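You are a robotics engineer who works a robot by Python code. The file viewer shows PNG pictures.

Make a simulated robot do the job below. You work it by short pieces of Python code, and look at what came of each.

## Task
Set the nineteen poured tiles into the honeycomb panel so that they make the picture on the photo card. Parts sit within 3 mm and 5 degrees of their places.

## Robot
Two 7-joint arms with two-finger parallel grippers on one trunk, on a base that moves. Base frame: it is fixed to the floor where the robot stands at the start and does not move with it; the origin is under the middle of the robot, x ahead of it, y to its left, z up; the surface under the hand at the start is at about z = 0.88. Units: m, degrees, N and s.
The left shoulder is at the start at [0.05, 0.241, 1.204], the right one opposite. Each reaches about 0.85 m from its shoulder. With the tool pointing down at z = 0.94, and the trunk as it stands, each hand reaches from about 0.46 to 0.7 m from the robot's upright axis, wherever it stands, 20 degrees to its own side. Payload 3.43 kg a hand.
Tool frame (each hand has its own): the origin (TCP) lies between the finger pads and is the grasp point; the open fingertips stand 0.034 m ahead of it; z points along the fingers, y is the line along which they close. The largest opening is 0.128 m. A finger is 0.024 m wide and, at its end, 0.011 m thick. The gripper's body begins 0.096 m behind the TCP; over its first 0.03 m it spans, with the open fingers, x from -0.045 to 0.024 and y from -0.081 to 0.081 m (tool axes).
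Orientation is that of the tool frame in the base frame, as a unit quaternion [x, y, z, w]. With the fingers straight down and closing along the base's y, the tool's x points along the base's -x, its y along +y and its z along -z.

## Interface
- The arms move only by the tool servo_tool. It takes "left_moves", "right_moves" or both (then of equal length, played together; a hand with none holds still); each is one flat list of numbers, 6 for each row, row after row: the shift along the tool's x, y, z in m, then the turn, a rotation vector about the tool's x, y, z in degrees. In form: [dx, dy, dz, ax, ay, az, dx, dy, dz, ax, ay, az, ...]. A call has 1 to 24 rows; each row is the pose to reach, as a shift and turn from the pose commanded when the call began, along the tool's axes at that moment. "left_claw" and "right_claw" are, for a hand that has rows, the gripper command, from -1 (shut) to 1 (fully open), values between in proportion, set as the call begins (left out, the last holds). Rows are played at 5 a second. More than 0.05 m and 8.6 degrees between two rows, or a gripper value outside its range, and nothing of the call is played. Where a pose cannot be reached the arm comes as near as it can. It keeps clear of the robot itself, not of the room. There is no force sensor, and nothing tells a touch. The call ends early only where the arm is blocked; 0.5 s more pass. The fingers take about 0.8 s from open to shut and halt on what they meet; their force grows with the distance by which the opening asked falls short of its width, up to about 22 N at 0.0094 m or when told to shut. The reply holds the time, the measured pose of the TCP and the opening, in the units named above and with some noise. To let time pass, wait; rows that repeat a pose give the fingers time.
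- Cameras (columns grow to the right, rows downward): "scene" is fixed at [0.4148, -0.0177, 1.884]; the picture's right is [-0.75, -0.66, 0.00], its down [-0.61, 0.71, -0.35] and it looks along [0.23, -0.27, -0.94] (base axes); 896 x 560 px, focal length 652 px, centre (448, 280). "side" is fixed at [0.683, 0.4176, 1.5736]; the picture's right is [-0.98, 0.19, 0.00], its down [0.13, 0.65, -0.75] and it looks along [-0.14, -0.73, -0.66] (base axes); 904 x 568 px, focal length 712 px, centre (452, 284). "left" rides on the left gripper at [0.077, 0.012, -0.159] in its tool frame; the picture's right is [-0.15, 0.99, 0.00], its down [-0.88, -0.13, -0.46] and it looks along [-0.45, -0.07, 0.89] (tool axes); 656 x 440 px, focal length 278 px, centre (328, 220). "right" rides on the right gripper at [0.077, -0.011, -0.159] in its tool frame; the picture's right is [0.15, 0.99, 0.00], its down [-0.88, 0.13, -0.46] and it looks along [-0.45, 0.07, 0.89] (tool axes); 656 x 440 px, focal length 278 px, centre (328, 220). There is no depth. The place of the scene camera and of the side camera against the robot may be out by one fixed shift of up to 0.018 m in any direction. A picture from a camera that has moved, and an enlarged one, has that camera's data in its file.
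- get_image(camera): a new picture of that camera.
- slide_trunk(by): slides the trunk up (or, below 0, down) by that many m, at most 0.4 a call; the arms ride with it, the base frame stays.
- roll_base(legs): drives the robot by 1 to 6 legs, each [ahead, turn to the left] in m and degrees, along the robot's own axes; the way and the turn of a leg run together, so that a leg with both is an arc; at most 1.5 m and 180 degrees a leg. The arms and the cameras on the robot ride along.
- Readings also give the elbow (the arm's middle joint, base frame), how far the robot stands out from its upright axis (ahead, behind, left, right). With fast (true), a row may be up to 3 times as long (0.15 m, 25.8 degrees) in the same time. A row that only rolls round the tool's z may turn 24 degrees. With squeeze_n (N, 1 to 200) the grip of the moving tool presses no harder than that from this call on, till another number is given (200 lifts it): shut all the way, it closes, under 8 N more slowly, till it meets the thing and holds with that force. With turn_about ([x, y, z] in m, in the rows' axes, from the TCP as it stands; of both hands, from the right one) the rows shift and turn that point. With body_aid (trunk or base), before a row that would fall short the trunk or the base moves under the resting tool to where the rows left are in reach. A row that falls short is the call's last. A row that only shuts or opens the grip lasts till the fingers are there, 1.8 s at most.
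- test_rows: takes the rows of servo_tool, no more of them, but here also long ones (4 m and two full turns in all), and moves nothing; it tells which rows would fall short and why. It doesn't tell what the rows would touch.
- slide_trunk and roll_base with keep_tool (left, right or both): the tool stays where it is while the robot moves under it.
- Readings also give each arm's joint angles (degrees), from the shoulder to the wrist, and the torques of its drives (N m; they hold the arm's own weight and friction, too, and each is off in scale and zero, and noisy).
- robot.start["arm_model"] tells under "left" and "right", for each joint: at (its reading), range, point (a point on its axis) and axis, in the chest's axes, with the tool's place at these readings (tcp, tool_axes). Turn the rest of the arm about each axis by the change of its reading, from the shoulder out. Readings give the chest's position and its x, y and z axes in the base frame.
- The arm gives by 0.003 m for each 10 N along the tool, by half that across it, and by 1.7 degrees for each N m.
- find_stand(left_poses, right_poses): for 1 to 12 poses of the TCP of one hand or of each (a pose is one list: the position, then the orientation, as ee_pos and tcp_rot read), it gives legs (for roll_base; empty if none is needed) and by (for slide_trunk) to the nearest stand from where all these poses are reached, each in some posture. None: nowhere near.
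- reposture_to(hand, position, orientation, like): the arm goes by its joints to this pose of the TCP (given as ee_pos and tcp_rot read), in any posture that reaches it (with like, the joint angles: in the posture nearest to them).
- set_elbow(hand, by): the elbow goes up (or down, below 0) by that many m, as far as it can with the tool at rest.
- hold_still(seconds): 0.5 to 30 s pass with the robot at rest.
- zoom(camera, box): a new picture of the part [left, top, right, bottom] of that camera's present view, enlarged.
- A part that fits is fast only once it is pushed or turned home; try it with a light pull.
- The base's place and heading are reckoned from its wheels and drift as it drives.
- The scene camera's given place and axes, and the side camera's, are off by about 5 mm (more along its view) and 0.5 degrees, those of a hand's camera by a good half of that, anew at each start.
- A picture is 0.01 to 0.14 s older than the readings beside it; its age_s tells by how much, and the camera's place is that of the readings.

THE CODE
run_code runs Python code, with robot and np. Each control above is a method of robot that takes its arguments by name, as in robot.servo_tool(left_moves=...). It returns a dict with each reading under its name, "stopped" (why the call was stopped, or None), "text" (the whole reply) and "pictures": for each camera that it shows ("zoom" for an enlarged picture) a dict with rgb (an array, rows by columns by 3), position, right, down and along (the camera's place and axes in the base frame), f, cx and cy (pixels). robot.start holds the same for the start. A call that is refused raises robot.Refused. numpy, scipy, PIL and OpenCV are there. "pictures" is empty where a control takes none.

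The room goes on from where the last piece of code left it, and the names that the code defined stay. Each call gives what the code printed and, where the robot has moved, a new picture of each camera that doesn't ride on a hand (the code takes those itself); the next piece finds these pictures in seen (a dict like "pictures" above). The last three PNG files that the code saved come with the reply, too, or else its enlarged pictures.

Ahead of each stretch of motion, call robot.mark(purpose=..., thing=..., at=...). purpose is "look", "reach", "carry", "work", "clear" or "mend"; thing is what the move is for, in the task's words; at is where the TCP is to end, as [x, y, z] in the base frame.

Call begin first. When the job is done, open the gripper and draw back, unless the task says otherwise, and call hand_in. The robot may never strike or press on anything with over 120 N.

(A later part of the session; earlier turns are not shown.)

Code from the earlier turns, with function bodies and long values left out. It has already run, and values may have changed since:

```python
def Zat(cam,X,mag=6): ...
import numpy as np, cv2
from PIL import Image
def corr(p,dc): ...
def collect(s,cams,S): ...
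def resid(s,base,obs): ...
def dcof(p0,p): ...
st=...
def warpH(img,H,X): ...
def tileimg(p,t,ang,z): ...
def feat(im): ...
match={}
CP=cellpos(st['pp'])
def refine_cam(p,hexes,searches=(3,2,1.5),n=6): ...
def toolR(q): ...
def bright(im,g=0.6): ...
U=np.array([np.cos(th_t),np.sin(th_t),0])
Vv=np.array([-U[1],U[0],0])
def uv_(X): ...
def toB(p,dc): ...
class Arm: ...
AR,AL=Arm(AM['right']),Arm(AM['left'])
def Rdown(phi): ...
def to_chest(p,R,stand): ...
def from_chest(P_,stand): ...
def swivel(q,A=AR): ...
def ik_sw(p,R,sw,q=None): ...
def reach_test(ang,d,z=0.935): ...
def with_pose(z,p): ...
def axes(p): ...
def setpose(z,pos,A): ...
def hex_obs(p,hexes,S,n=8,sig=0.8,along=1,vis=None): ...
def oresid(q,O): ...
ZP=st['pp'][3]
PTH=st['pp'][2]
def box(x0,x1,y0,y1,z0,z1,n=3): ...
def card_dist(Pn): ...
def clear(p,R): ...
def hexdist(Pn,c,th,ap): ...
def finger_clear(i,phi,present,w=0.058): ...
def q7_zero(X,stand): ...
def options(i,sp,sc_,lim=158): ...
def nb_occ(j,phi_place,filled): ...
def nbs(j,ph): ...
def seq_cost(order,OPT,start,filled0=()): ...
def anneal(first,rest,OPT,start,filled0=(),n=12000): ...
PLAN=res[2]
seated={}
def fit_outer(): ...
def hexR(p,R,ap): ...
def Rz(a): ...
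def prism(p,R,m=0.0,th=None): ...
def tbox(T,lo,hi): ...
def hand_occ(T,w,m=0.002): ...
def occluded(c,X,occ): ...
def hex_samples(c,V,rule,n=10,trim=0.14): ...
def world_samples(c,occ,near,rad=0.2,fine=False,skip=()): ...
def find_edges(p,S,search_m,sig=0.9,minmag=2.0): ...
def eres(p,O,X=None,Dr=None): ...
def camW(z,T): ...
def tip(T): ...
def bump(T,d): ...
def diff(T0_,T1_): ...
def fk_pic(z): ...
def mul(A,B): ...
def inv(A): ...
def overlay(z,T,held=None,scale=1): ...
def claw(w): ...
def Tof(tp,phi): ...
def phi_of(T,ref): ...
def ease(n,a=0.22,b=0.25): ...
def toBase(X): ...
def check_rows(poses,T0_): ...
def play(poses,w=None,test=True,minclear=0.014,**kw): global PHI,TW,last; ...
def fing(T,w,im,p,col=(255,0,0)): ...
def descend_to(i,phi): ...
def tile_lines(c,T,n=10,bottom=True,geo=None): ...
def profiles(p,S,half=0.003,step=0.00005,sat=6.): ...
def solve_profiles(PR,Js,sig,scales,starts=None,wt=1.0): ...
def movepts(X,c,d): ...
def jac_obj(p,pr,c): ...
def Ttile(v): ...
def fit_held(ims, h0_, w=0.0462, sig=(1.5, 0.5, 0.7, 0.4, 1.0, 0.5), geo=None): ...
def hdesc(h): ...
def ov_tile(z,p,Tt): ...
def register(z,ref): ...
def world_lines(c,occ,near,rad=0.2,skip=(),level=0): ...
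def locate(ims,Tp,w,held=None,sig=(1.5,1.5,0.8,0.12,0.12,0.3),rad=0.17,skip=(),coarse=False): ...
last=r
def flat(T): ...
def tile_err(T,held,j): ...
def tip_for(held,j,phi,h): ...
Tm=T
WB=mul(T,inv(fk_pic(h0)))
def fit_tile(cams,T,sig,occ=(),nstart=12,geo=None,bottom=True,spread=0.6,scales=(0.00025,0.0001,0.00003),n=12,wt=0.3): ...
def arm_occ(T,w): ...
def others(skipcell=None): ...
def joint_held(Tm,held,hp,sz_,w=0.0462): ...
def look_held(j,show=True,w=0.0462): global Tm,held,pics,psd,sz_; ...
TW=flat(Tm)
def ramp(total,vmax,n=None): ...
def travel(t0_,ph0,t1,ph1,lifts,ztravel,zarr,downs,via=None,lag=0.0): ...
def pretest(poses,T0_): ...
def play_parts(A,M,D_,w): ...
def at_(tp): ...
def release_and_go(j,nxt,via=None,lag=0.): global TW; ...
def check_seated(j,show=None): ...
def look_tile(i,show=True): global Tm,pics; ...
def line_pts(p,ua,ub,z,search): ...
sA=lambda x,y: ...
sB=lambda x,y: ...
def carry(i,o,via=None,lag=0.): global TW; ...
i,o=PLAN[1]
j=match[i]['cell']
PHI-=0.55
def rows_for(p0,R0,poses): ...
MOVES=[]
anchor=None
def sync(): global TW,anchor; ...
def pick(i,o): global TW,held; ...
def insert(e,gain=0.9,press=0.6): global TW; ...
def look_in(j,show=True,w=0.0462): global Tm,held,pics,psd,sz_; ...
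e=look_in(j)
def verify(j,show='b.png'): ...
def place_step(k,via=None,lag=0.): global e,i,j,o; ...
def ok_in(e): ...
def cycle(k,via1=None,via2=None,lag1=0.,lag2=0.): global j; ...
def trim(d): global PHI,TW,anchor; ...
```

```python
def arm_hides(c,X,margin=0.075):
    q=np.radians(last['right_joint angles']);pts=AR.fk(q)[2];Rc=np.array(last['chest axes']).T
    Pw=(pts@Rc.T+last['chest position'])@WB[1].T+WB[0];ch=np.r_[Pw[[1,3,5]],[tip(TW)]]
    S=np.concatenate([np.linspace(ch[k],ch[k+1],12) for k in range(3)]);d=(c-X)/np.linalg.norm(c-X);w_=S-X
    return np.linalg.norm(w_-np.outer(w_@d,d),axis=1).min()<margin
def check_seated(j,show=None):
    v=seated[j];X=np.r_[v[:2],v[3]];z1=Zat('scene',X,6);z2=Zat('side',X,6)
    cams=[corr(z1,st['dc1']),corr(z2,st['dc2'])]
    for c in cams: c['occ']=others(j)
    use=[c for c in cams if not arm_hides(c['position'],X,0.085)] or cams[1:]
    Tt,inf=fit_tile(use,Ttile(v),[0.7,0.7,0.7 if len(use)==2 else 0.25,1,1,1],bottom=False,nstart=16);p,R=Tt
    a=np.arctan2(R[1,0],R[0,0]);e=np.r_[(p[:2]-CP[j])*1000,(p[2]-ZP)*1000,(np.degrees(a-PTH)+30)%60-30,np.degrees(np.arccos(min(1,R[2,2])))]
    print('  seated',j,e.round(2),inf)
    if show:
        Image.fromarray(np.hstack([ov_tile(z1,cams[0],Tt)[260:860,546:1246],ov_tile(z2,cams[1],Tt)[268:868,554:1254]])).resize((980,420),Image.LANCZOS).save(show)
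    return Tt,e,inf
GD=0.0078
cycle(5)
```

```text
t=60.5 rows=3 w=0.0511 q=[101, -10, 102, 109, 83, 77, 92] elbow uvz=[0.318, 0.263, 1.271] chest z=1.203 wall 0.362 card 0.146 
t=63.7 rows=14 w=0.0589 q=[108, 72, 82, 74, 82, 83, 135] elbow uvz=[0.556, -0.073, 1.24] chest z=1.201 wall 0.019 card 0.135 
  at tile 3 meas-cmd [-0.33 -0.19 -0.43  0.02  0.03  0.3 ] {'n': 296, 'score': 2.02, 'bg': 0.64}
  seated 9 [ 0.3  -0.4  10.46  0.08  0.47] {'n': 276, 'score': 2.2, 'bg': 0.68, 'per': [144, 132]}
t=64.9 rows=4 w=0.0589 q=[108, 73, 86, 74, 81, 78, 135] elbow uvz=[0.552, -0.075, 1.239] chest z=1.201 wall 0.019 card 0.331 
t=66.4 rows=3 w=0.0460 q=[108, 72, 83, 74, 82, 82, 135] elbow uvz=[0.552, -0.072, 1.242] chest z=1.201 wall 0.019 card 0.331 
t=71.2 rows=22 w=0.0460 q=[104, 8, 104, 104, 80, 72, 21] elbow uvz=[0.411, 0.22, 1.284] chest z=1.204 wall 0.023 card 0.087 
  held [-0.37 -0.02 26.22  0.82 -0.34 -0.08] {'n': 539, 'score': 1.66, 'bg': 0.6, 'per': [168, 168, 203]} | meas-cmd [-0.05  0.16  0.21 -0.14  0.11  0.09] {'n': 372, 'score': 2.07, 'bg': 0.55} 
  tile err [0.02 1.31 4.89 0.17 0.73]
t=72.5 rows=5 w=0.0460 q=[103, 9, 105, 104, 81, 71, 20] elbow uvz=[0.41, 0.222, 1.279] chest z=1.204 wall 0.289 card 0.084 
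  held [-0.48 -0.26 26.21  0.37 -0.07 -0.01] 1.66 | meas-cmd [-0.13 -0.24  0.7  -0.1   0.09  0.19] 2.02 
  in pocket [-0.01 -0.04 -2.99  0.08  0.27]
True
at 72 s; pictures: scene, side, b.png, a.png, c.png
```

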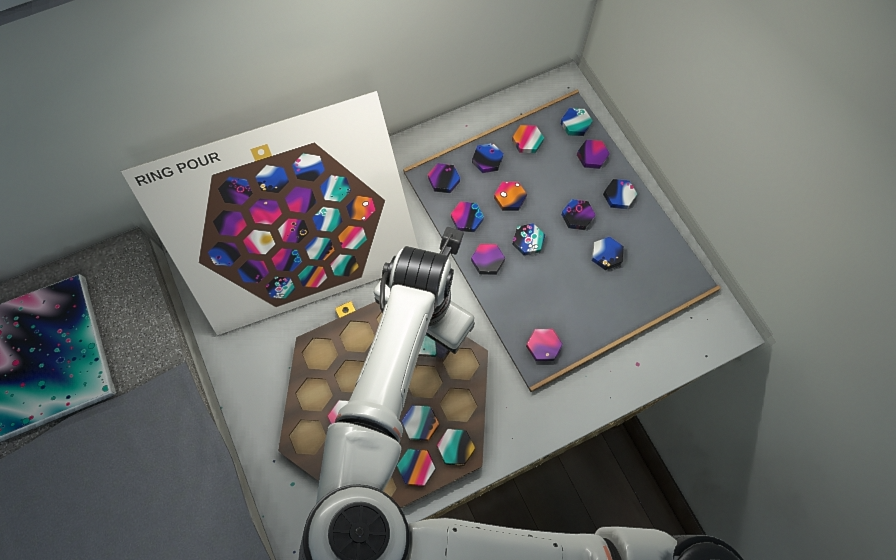

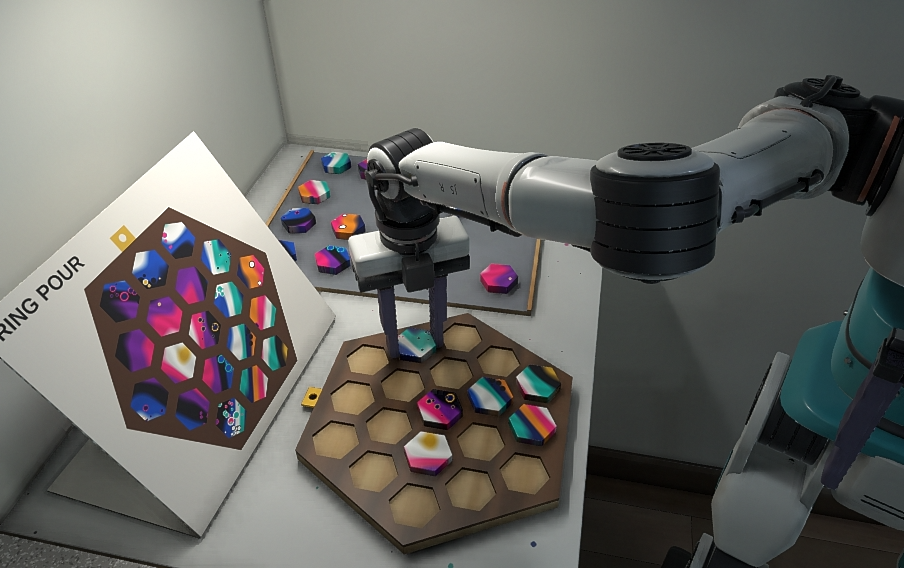

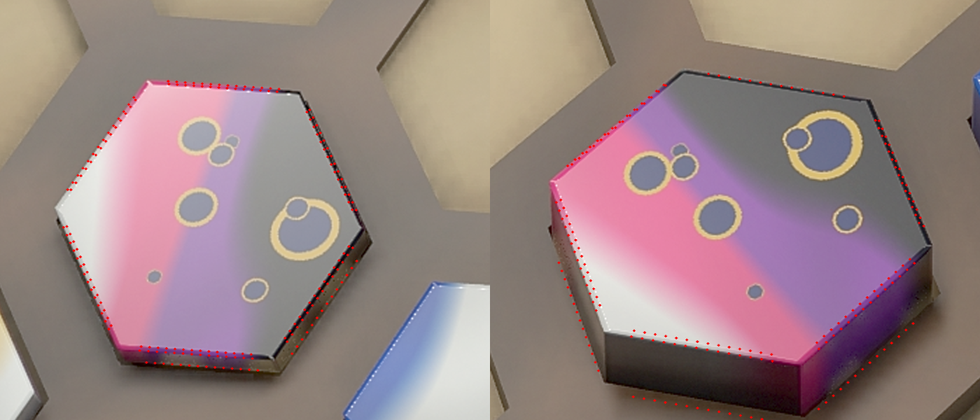

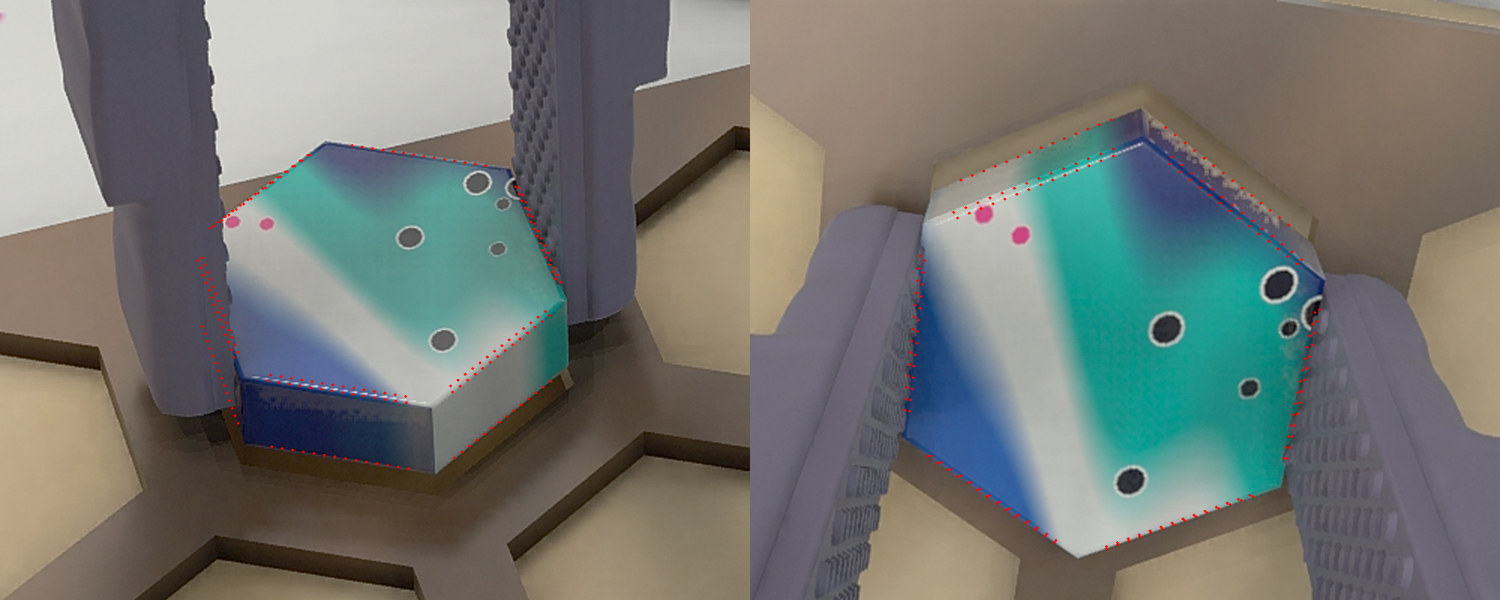

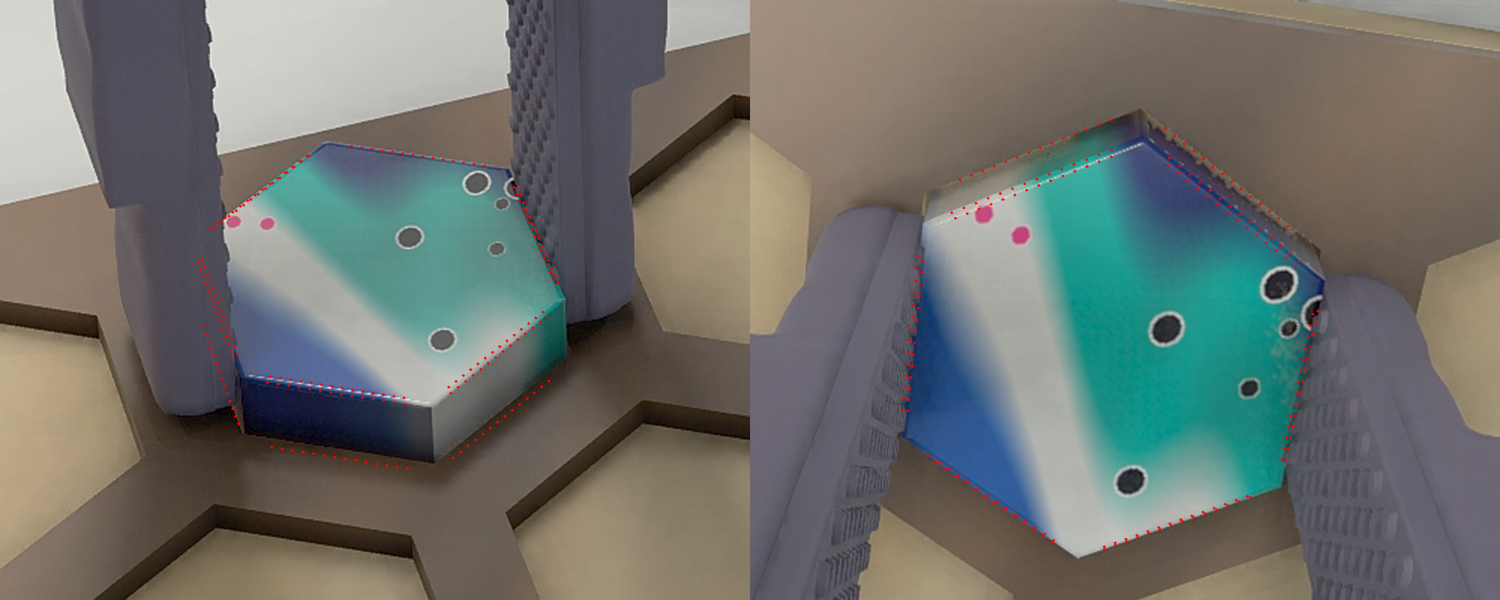

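```python
cycle(6)
```

```text
t=73.7 rows=3 w=0.0510 q=[105, 8, 102, 104, 79, 73, 21] elbow uvz=[0.408, 0.221, 1.288] chest z=1.204 wall 0.289 card 0.084 
t=76.3 rows=11 w=0.0589 q=[112, 63, 89, 65, 73, 78, 7] elbow uvz=[0.554, -0.023, 1.259] chest z=1.204 wall 0.075 card 0.085 
  at tile 6 meas-cmd [ 0.86 -1.53  0.38  0.03 -0.02  0.06] {'n': 261, 'score': 1.89, 'bg': 0.6}
  seated 6 [-0.13 -0.32 10.39  0.19  0.52] {'n': 276, 'score': 2.23, 'bg': 0.72, 'per': [144, 132]}
t=77.6 rows=4 w=0.0589 q=[110, 64, 94, 65, 72, 74, 6] elbow uvz=[0.554, -0.031, 1.258] chest z=1.204 wall 0.075 card 0.218 
t=82.0 rows=18 w=0.0458 q=[95, 6, 101, 74, 82, 80, 111] elbow uvz=[0.397, 0.237, 1.24] chest z=1.204 wall 0.075 card 0.046 
  held [ 1.02 -0.05 25.99  0.72  0.08  0.13] {'n': 456, 'score': 1.62, 'bg': 0.6, 'per': [168, 168, 120]} | meas-cmd [ 0.04  1.31 -0.75 -0.07 -0.16  0.27] {'n': 532, 'score': 1.97, 'bg': 0.5} 
  tile err [-0.07  0.92  4.16  0.14  0.87]
t=83.2 rows=5 w=0.0458 q=[94, 6, 102, 74, 82, 79, 111] elbow uvz=[0.399, 0.234, 1.232] chest z=1.204 wall 0.254 card 0.045 
  held [ 1.02 -0.05 26.22  0.44  0.7   0.21] 1.74 | meas-cmd [-0.32 -0.51  0.25 -0.1  -0.14  0.38] 2.0 
  in pocket [-0.49 -0.46 -3.68  0.07  0.89]
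True
at 83 s; pictures: scene, side, b.png, a.png, c.png
```

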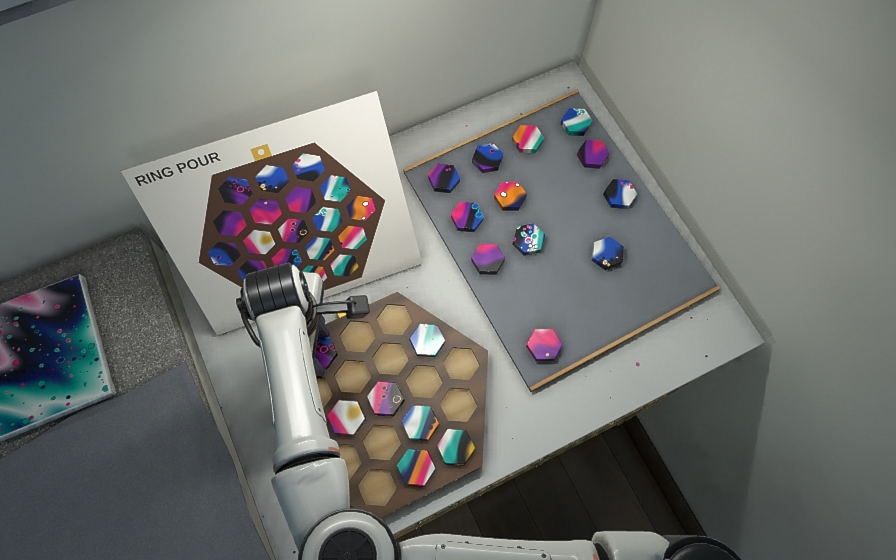

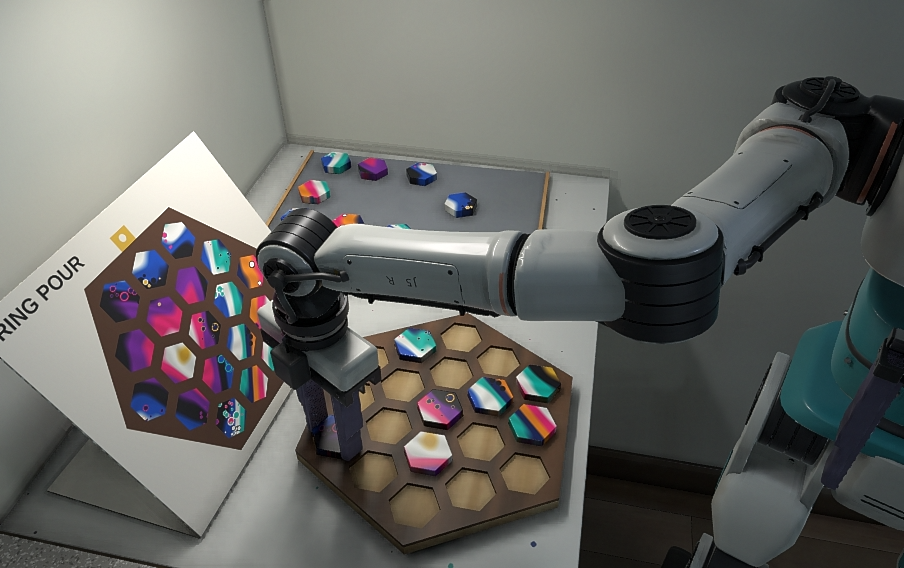

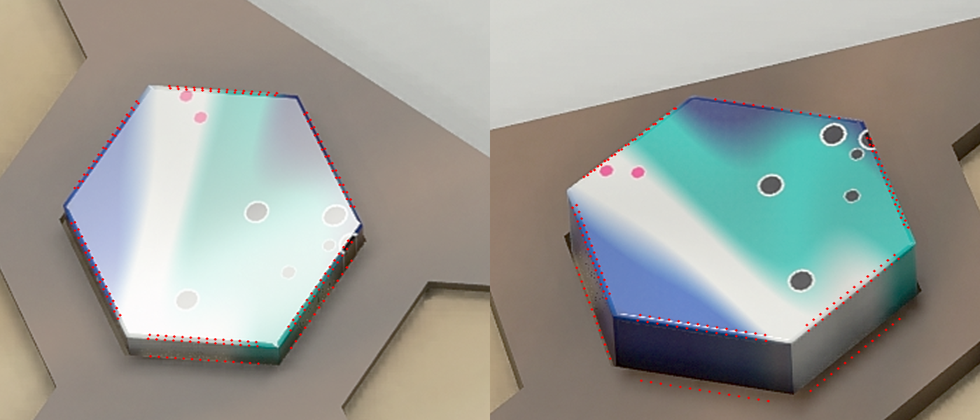

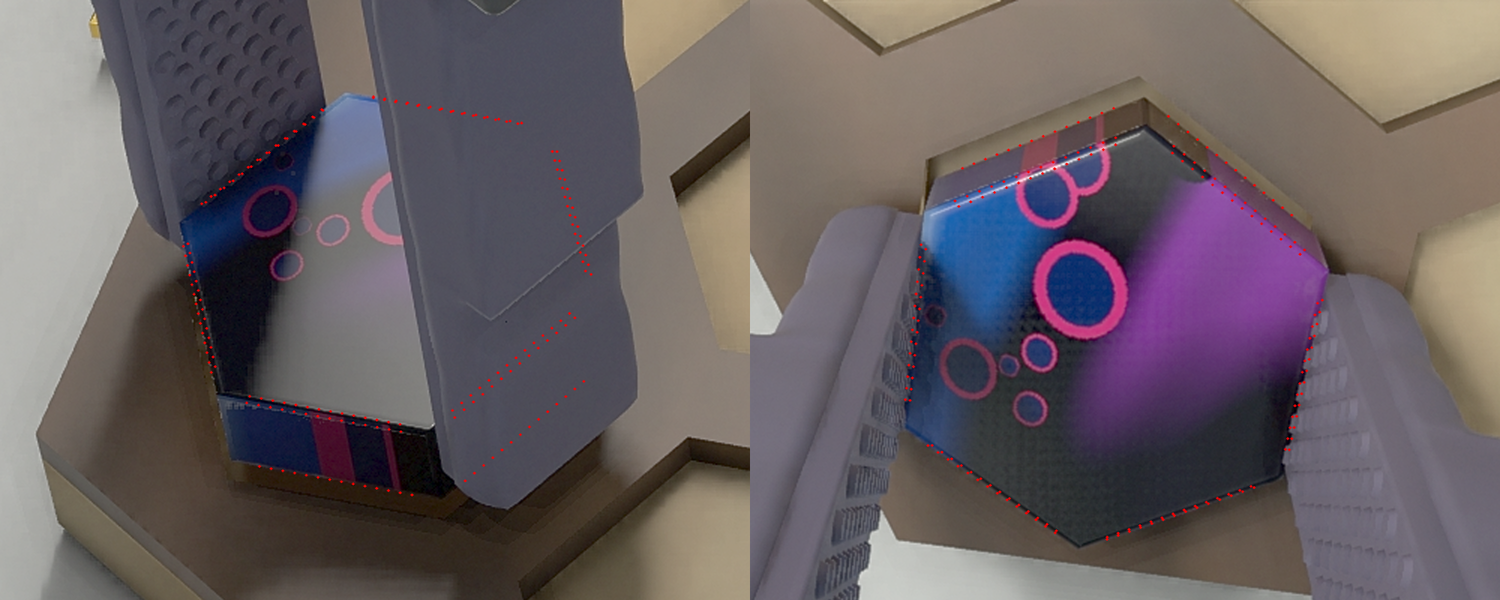

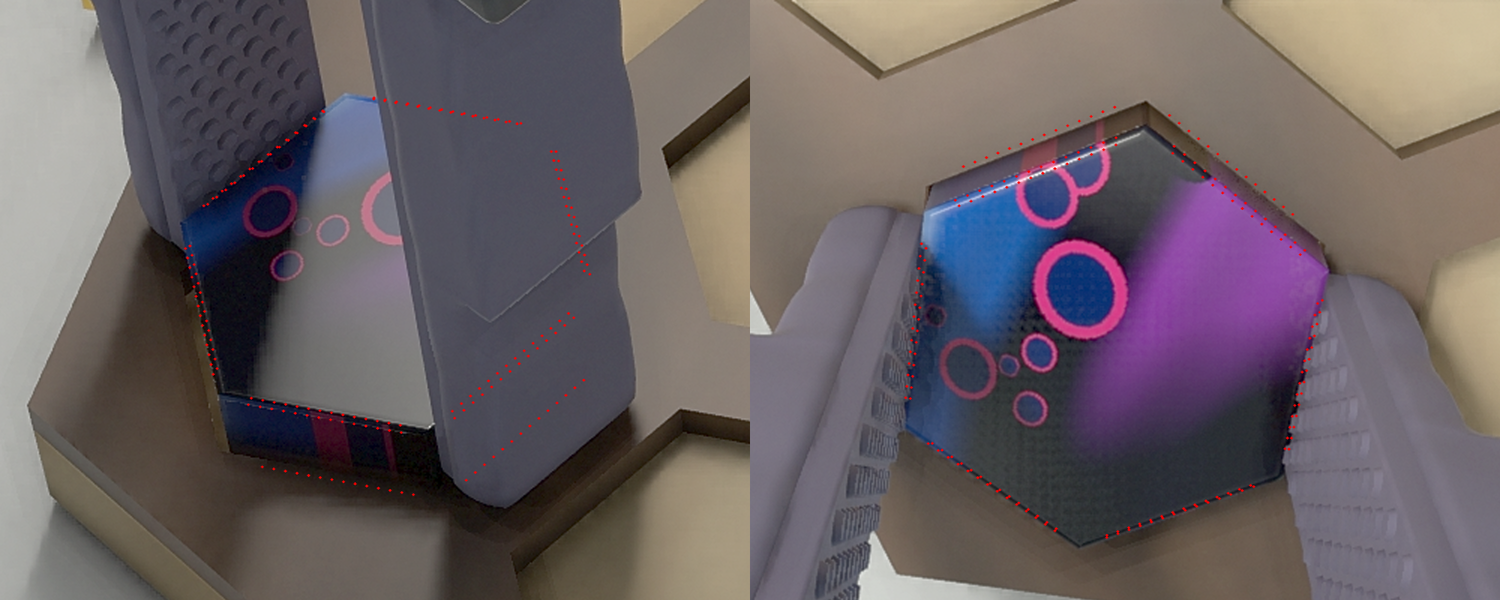

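```python
_travel=travel
def travel(t0_,ph0,t1,ph1,lifts,ztravel,zarr,downs,via=None,lag=0.0):
    if via is not None: return _travel(t0_,ph0,t1,ph1,lifts,ztravel,zarr,downs,via,lag)
    e0=clear(*Tof(t0_,ph0));e1=clear(*Tof(t1,ph1));want=(min(0.03,e0[0]-0.003,e1[0]-0.003),min(0.04,e0[1]-0.004,e1[1]-0.004));best=None
    mid=(t0_[:2]+t1[:2])/2
    cands=sorted([(a,b,l) for a in(0,0.04,0.08,0.12,0.16,0.2,0.26) for b in(0,-0.06,-0.12,-0.18,0.06) for l in([lag] if lag else[0,0.3,-0.3])],key=lambda c:np.hypot(c[0],c[1])+0.2*abs(c[2]))
    for a,b,l in cands:
        out=_travel(t0_,ph0,t1,ph1,lifts,ztravel,zarr,downs,mid-a*U[:2]+b*Vv[:2],l);ps=sum(out,[]);c=np.array([clear(*T_) for T_ in ps]).min(0)
        m=min(c[0]-want[0],c[1]-want[1])
        if best is None or m>best[0]: best=(m,out,(a,b,l))
        if m>=0: break
    if best[2]!=(0,0,0): print('  bent path',best[2],round(best[0],3))
    return best[1]
WREL=0.051
cycle(7)
```

```text
bent path (0.12, -0.06, 0) 0.001
t=84.6 rows=3 w=0.0509 q=[96, 5, 100, 75, 81, 81, 111] elbow uvz=[0.393, 0.235, 1.244] chest z=1.204 wall 0.254 card 0.045 
t=87.1 rows=11 w=0.0591 q=[98, 50, 98, 54, 78, 82, 88] elbow uvz=[0.545, 0.049, 1.239] chest z=1.206 wall 0.144 card 0.041 
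  at tile 15 meas-cmd [-1.56 -0.81  0.49 -0.04 -0.05  0.41] {'n': 358, 'score': 1.88, 'bg': 0.57}
  seated 0 [-0.43 -0.38 10.22  0.09  0.75] {'n': 288, 'score': 2.22, 'bg': 0.65, 'per': [144, 144]}
t=88.2 rows=4 w=0.0591 q=[94, 51, 102, 52, 78, 80, 89] elbow uvz=[0.541, 0.047, 1.227] chest z=1.206 wall 0.145 card 0.054 
  bent path (0.04, 0, 0) 0.001
t=92.8 rows=16 w=0.0459 q=[120, -12, 125, 115, 70, 54, 102] elbow uvz=[0.292, 0.237, 1.363] chest z=1.204 wall 0.145 card 0.041 
  held [ 1.38 -0.19 26.23 -0.21  0.49  0.06] {'n': 513, 'score': 1.56, 'bg': 0.58, 'per': [168, 168, 177]} | meas-cmd [ 1.51  0.64 -0.52  0.03  0.12  0.02] {'n': 593, 'score': 1.96, 'bg': 0.57} 
  tile err [ 0.94  0.05  4.16 -0.04  0.65]
t=94.1 rows=5 w=0.0459 q=[120, -12, 126, 115, 71, 54, 102] elbow uvz=[0.299, 0.24, 1.358] chest z=1.204 wall 0.415 card 0.201 
  held [ 1.36 -0.19 26.23  0.12  0.16  0.23] 1.56 | meas-cmd [-0.24  0.21  0.49  0.04  0.07 -0.02] 1.93 
  in pocket [-0.01  0.22 -3.22 -0.22  0.2 ]
True
at 94 s; pictures: scene, side, b.png, a.png, c.png
```

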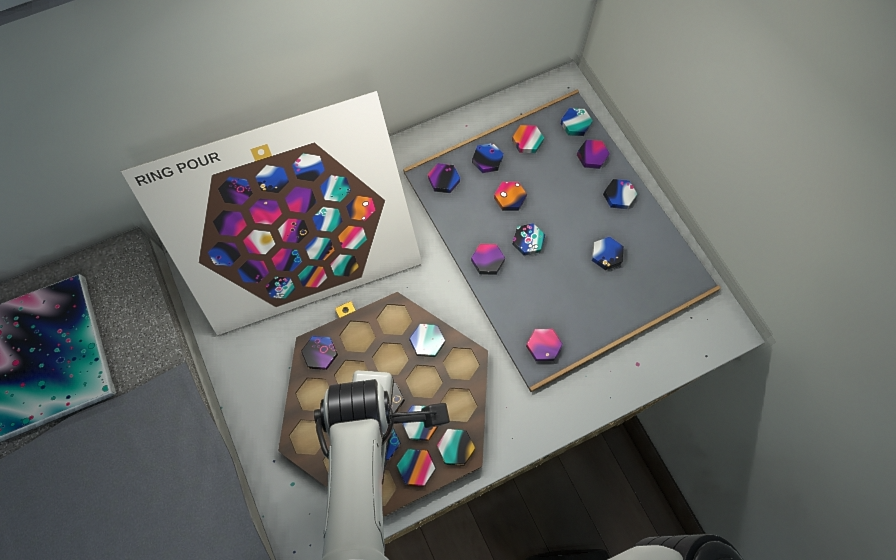

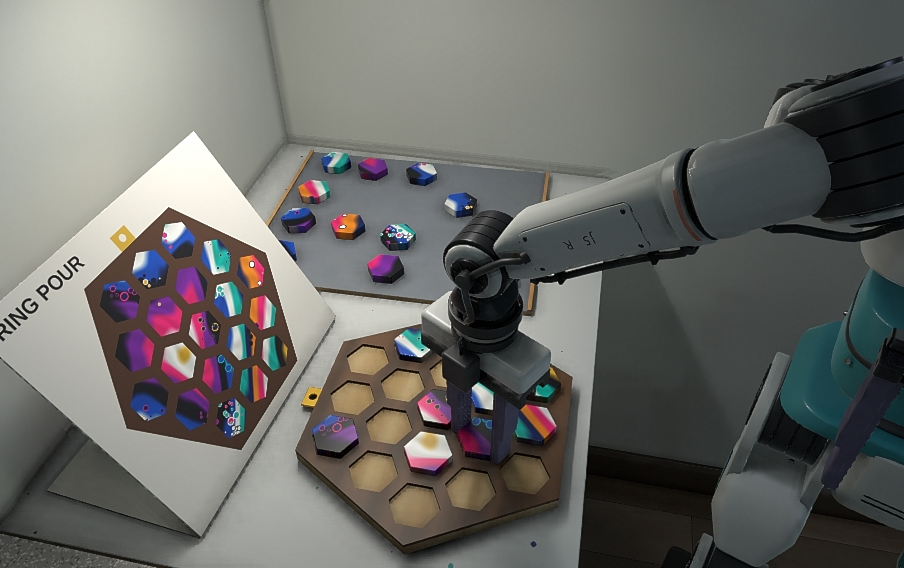

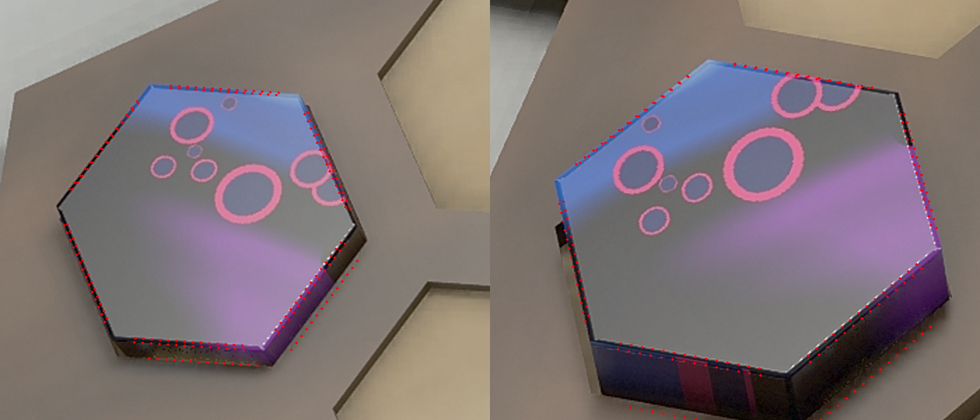

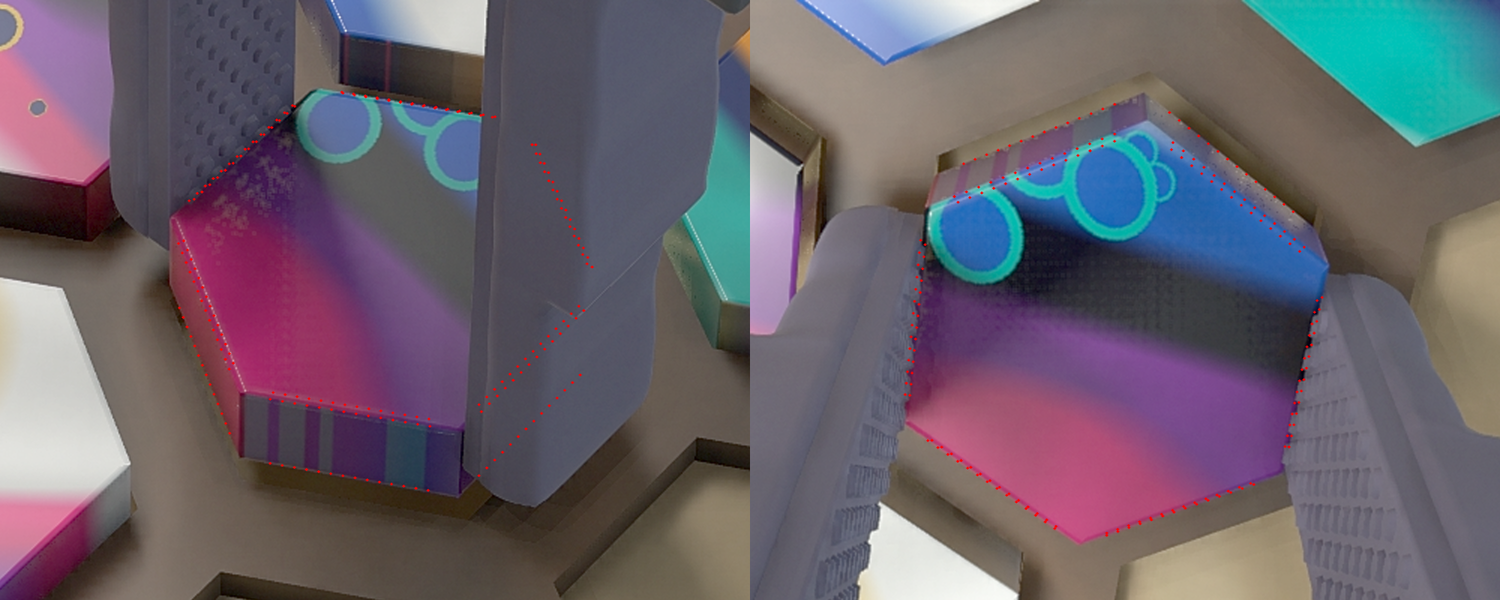

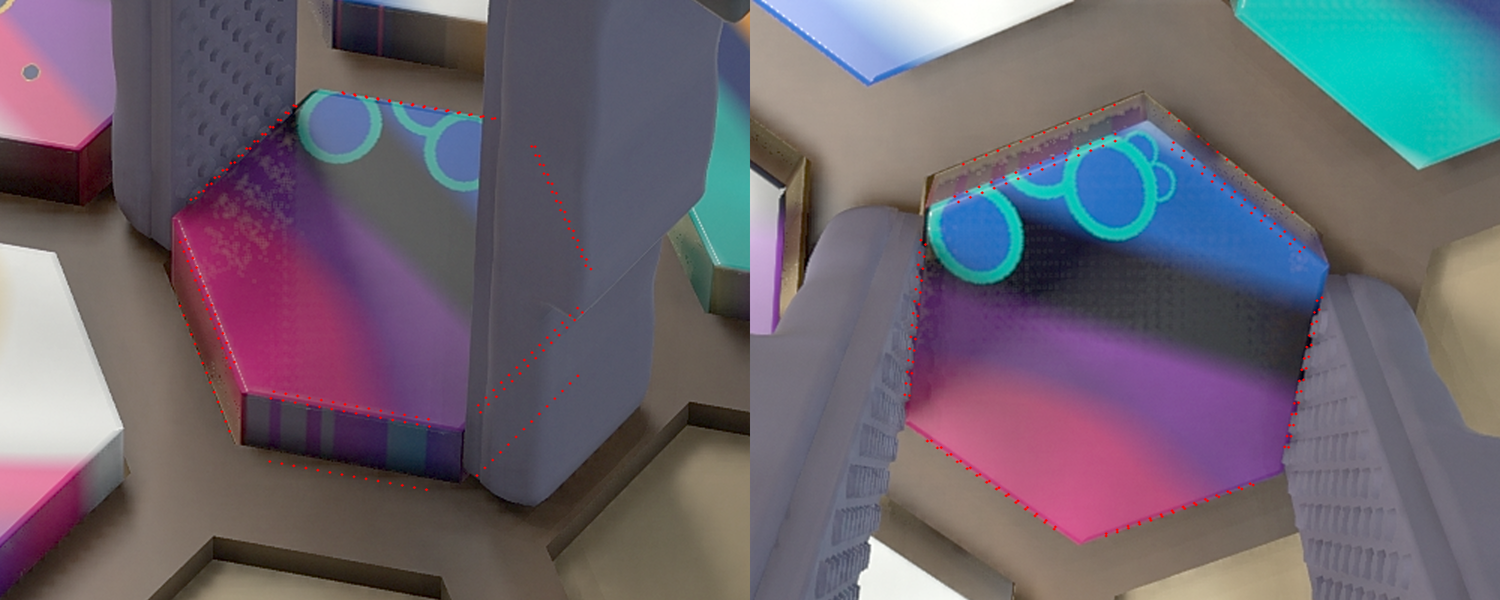

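```python
cycle(8);check_seated(9);
```

```text
t=95.5 rows=3 w=0.0509 q=[122, -13, 124, 116, 69, 56, 103] elbow uvz=[0.286, 0.234, 1.363] chest z=1.204 wall 0.415 card 0.201 
t=97.8 rows=10 w=0.0591 q=[138, 26, 98, 124, 62, 44, 50] elbow uvz=[0.455, 0.08, 1.416] chest z=1.204 wall 0.224 card 0.181 
  at tile 18 meas-cmd [-0.8   0.2   0.54  0.03  0.04  0.03] {'n': 152, 'score': 1.83, 'bg': 0.53}
  seated 13 [ 0.    0.45 10.77 -0.35  0.64] {'n': 144, 'score': 1.84, 'bg': 0.59, 'per': [144]}
t=99.0 rows=4 w=0.0591 q=[138, 30, 101, 123, 66, 40, 48] elbow uvz=[0.468, 0.071, 1.403] chest z=1.204 wall 0.224 card 0.192 
t=100.7 rows=3 w=0.0460 q=[138, 27, 99, 124, 63, 43, 50] elbow uvz=[0.458, 0.082, 1.41] chest z=1.204 wall 0.224 card 0.192 
t=105.9 rows=23 w=0.0460 q=[140, 23, 144, 93, 12, 43, -41] elbow uvz=[0.436, 0.104, 1.422] chest z=1.204 wall 0.227 card 0.104 
t=106.7 rows=2 w=0.0460 q=[138, 25, 145, 93, 12, 40, -41] elbow uvz=[0.448, 0.104, 1.41] chest z=1.204 wall 0.307 card 0.097 
  held [-0.26 -0.17 25.72  0.15 -1.08 -0.15] {'n': 464, 'score': 1.59, 'bg': 0.55, 'per': [168, 168, 128]} | meas-cmd [ 0.06 -0.5   0.35  0.14 -0.23  0.05] {'n': 632, 'score': 1.95, 'bg': 0.53} 
  tile err [-1.02 -1.05  5.53  0.2   0.82]
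t=107.9 rows=5 w=0.0460 q=[136, 25, 146, 93, 12, 39, -41] elbow uvz=[0.449, 0.107, 1.403] chest z=1.203 wall 0.306 card 0.094 
  held [-0.37 -0.11 25.82  0.4  -1.46 -0.04] 1.62 | meas-cmd [ 0.65  0.2   0.27  0.11 -0.21  0.18] 1.93 
  in pocket [ 0.38 -0.03 -3.53  0.07  1.28]
True
  seated 9 [ 0.36 -0.21 10.76  0.14  0.74] {'n': 132, 'score': 2.09, 'bg': 0.56, 'per': [132]}
at 108 s; pictures: scene, side, b.png, a.png, c.png
```

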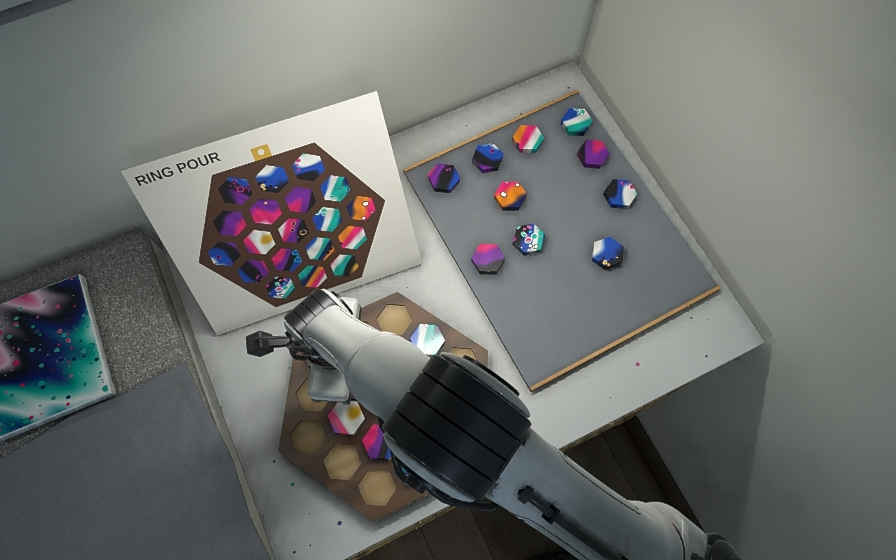

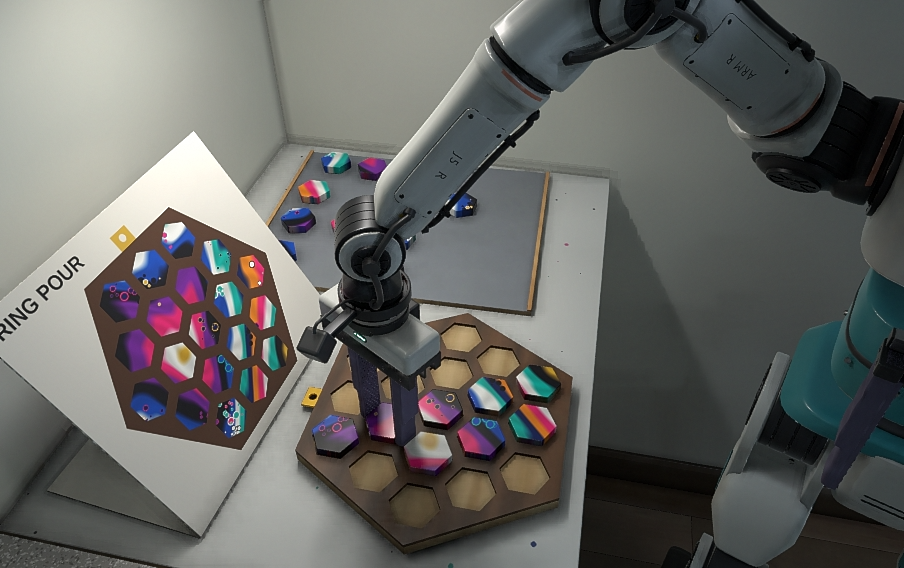

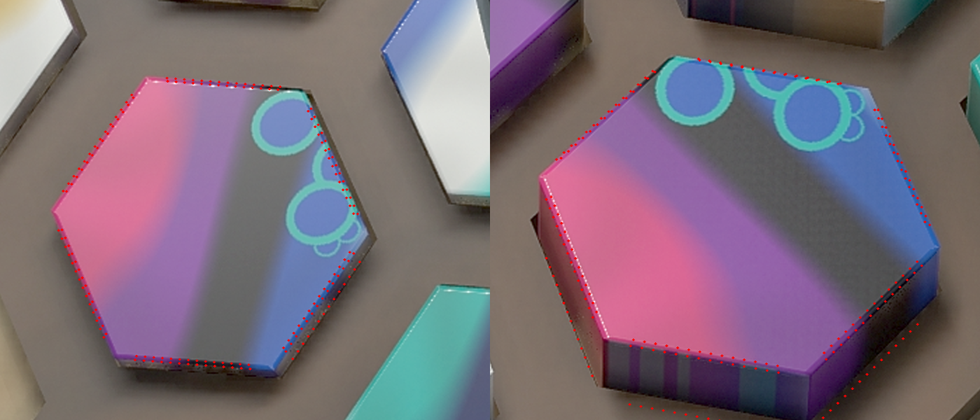

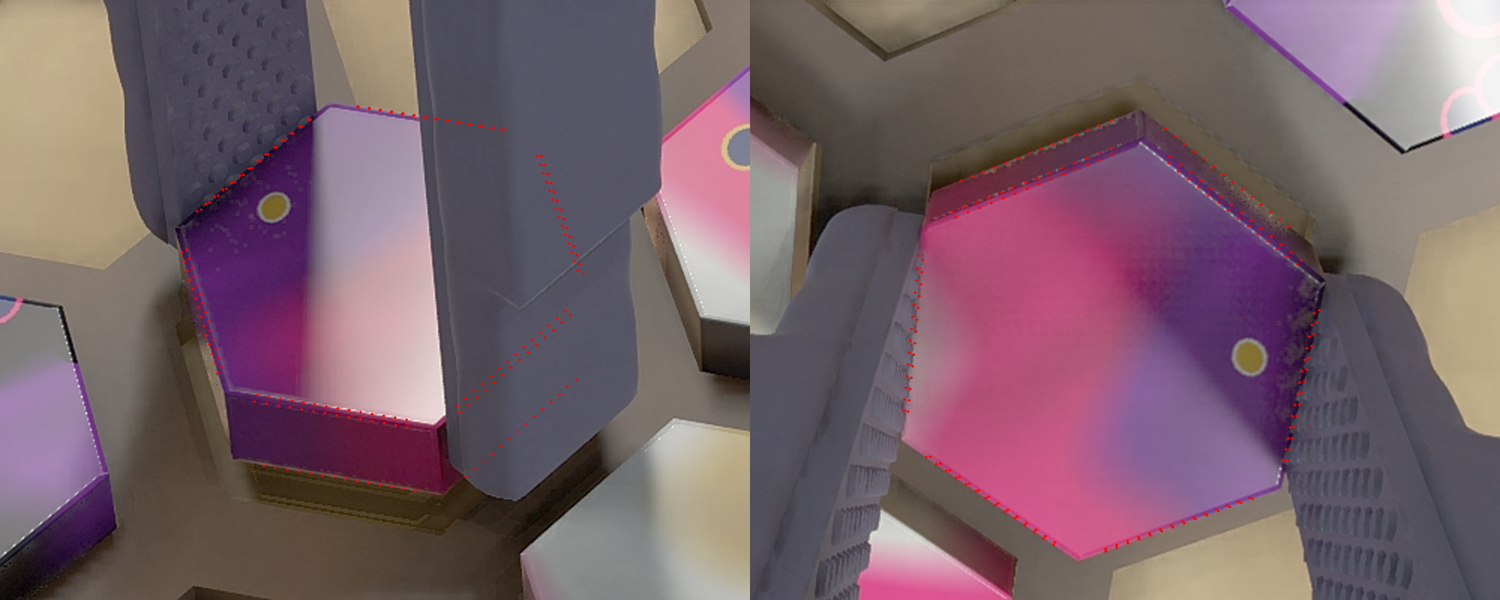

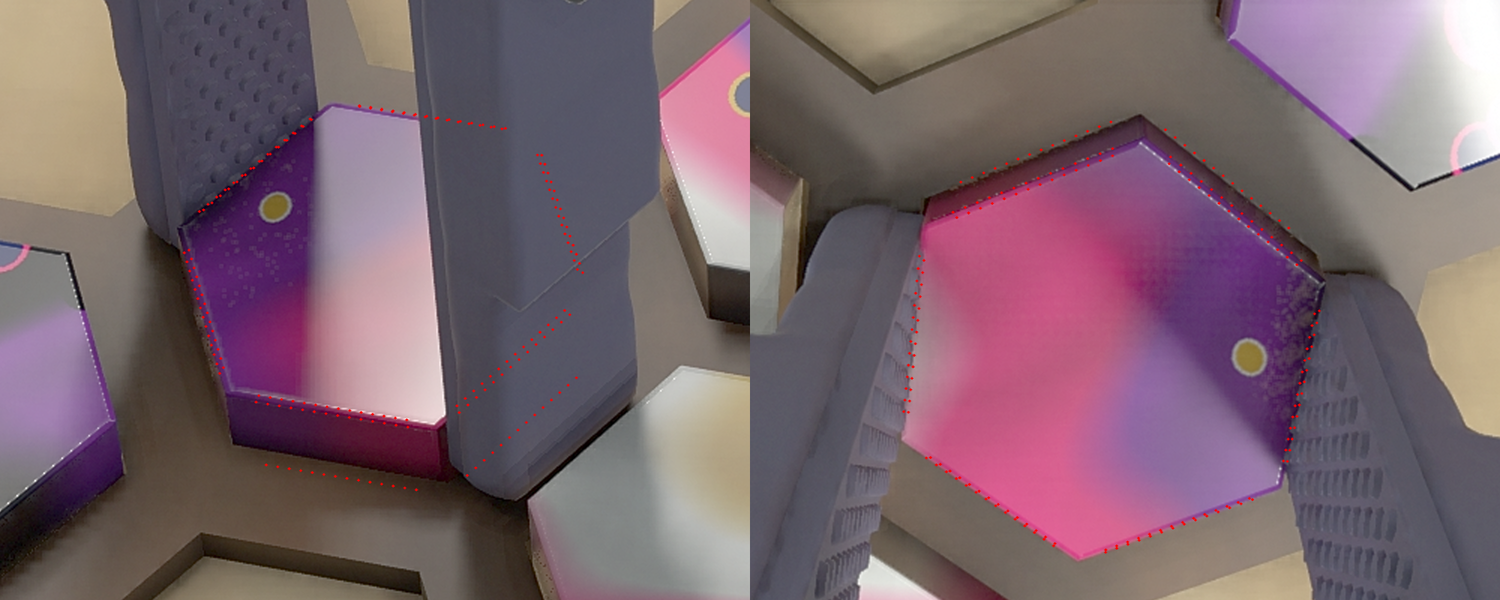

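```python
cycle(9)
```

```text
t=109.4 rows=3 w=0.0510 q=[139, 24, 144, 93, 12, 41, -41] elbow uvz=[0.439, 0.105, 1.416] chest z=1.203 wall 0.306 card 0.094 
t=111.7 rows=10 w=0.0590 q=[153, 46, 109, 84, 17, 47, -81] elbow uvz=[0.5, -0.023, 1.395] chest z=1.203 wall 0.226 card 0.050 
  at tile 16 meas-cmd [ 0.58 -0.18 -0.21  0.   -0.02 -0.09] {'n': 225, 'score': 1.74, 'bg': 0.56}
  seated 4 [0.77 0.13 9.89 0.11 0.8 ] {'n': 288, 'score': 2.31, 'bg': 0.68, 'per': [144, 144]}
t=112.8 rows=4 w=0.0590 q=[152, 49, 111, 84, 17, 44, -81] elbow uvz=[0.509, -0.028, 1.38] chest z=1.203 wall 0.226 card 0.077 
t=118.2 rows=22 w=0.0458 q=[112, 1, 122, 84, 61, 63, 58] elbow uvz=[0.365, 0.231, 1.321] chest z=1.203 wall 0.212 card 0.060 
  held [ 0.16 -0.21 25.93 -0.55 -0.88  0.24] {'n': 574, 'score': 1.79, 'bg': 0.59, 'per': [168, 168, 238]} | meas-cmd [-0.06  0.55  0.33 -0.2  -0.11  0.16] {'n': 557, 'score': 1.9, 'bg': 0.53} 
  tile err [-0.06  1.29  5.31 -0.08  0.82]
t=119.5 rows=5 w=0.0458 q=[111, 2, 123, 84, 62, 62, 58] elbow uvz=[0.37, 0.229, 1.316] chest z=1.203 wall 0.289 card 0.099 
  held [ 0.11 -0.24 26.   -0.66 -0.89  0.26] 1.98 | meas-cmd [-0.1  -0.17  0.03 -0.17 -0.12  0.09] 1.88 
  in pocket [-0.1   0.02 -3.74 -0.1   0.9 ]
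True
at 119 s; pictures: scene, side, b.png, a.png, c.png
```

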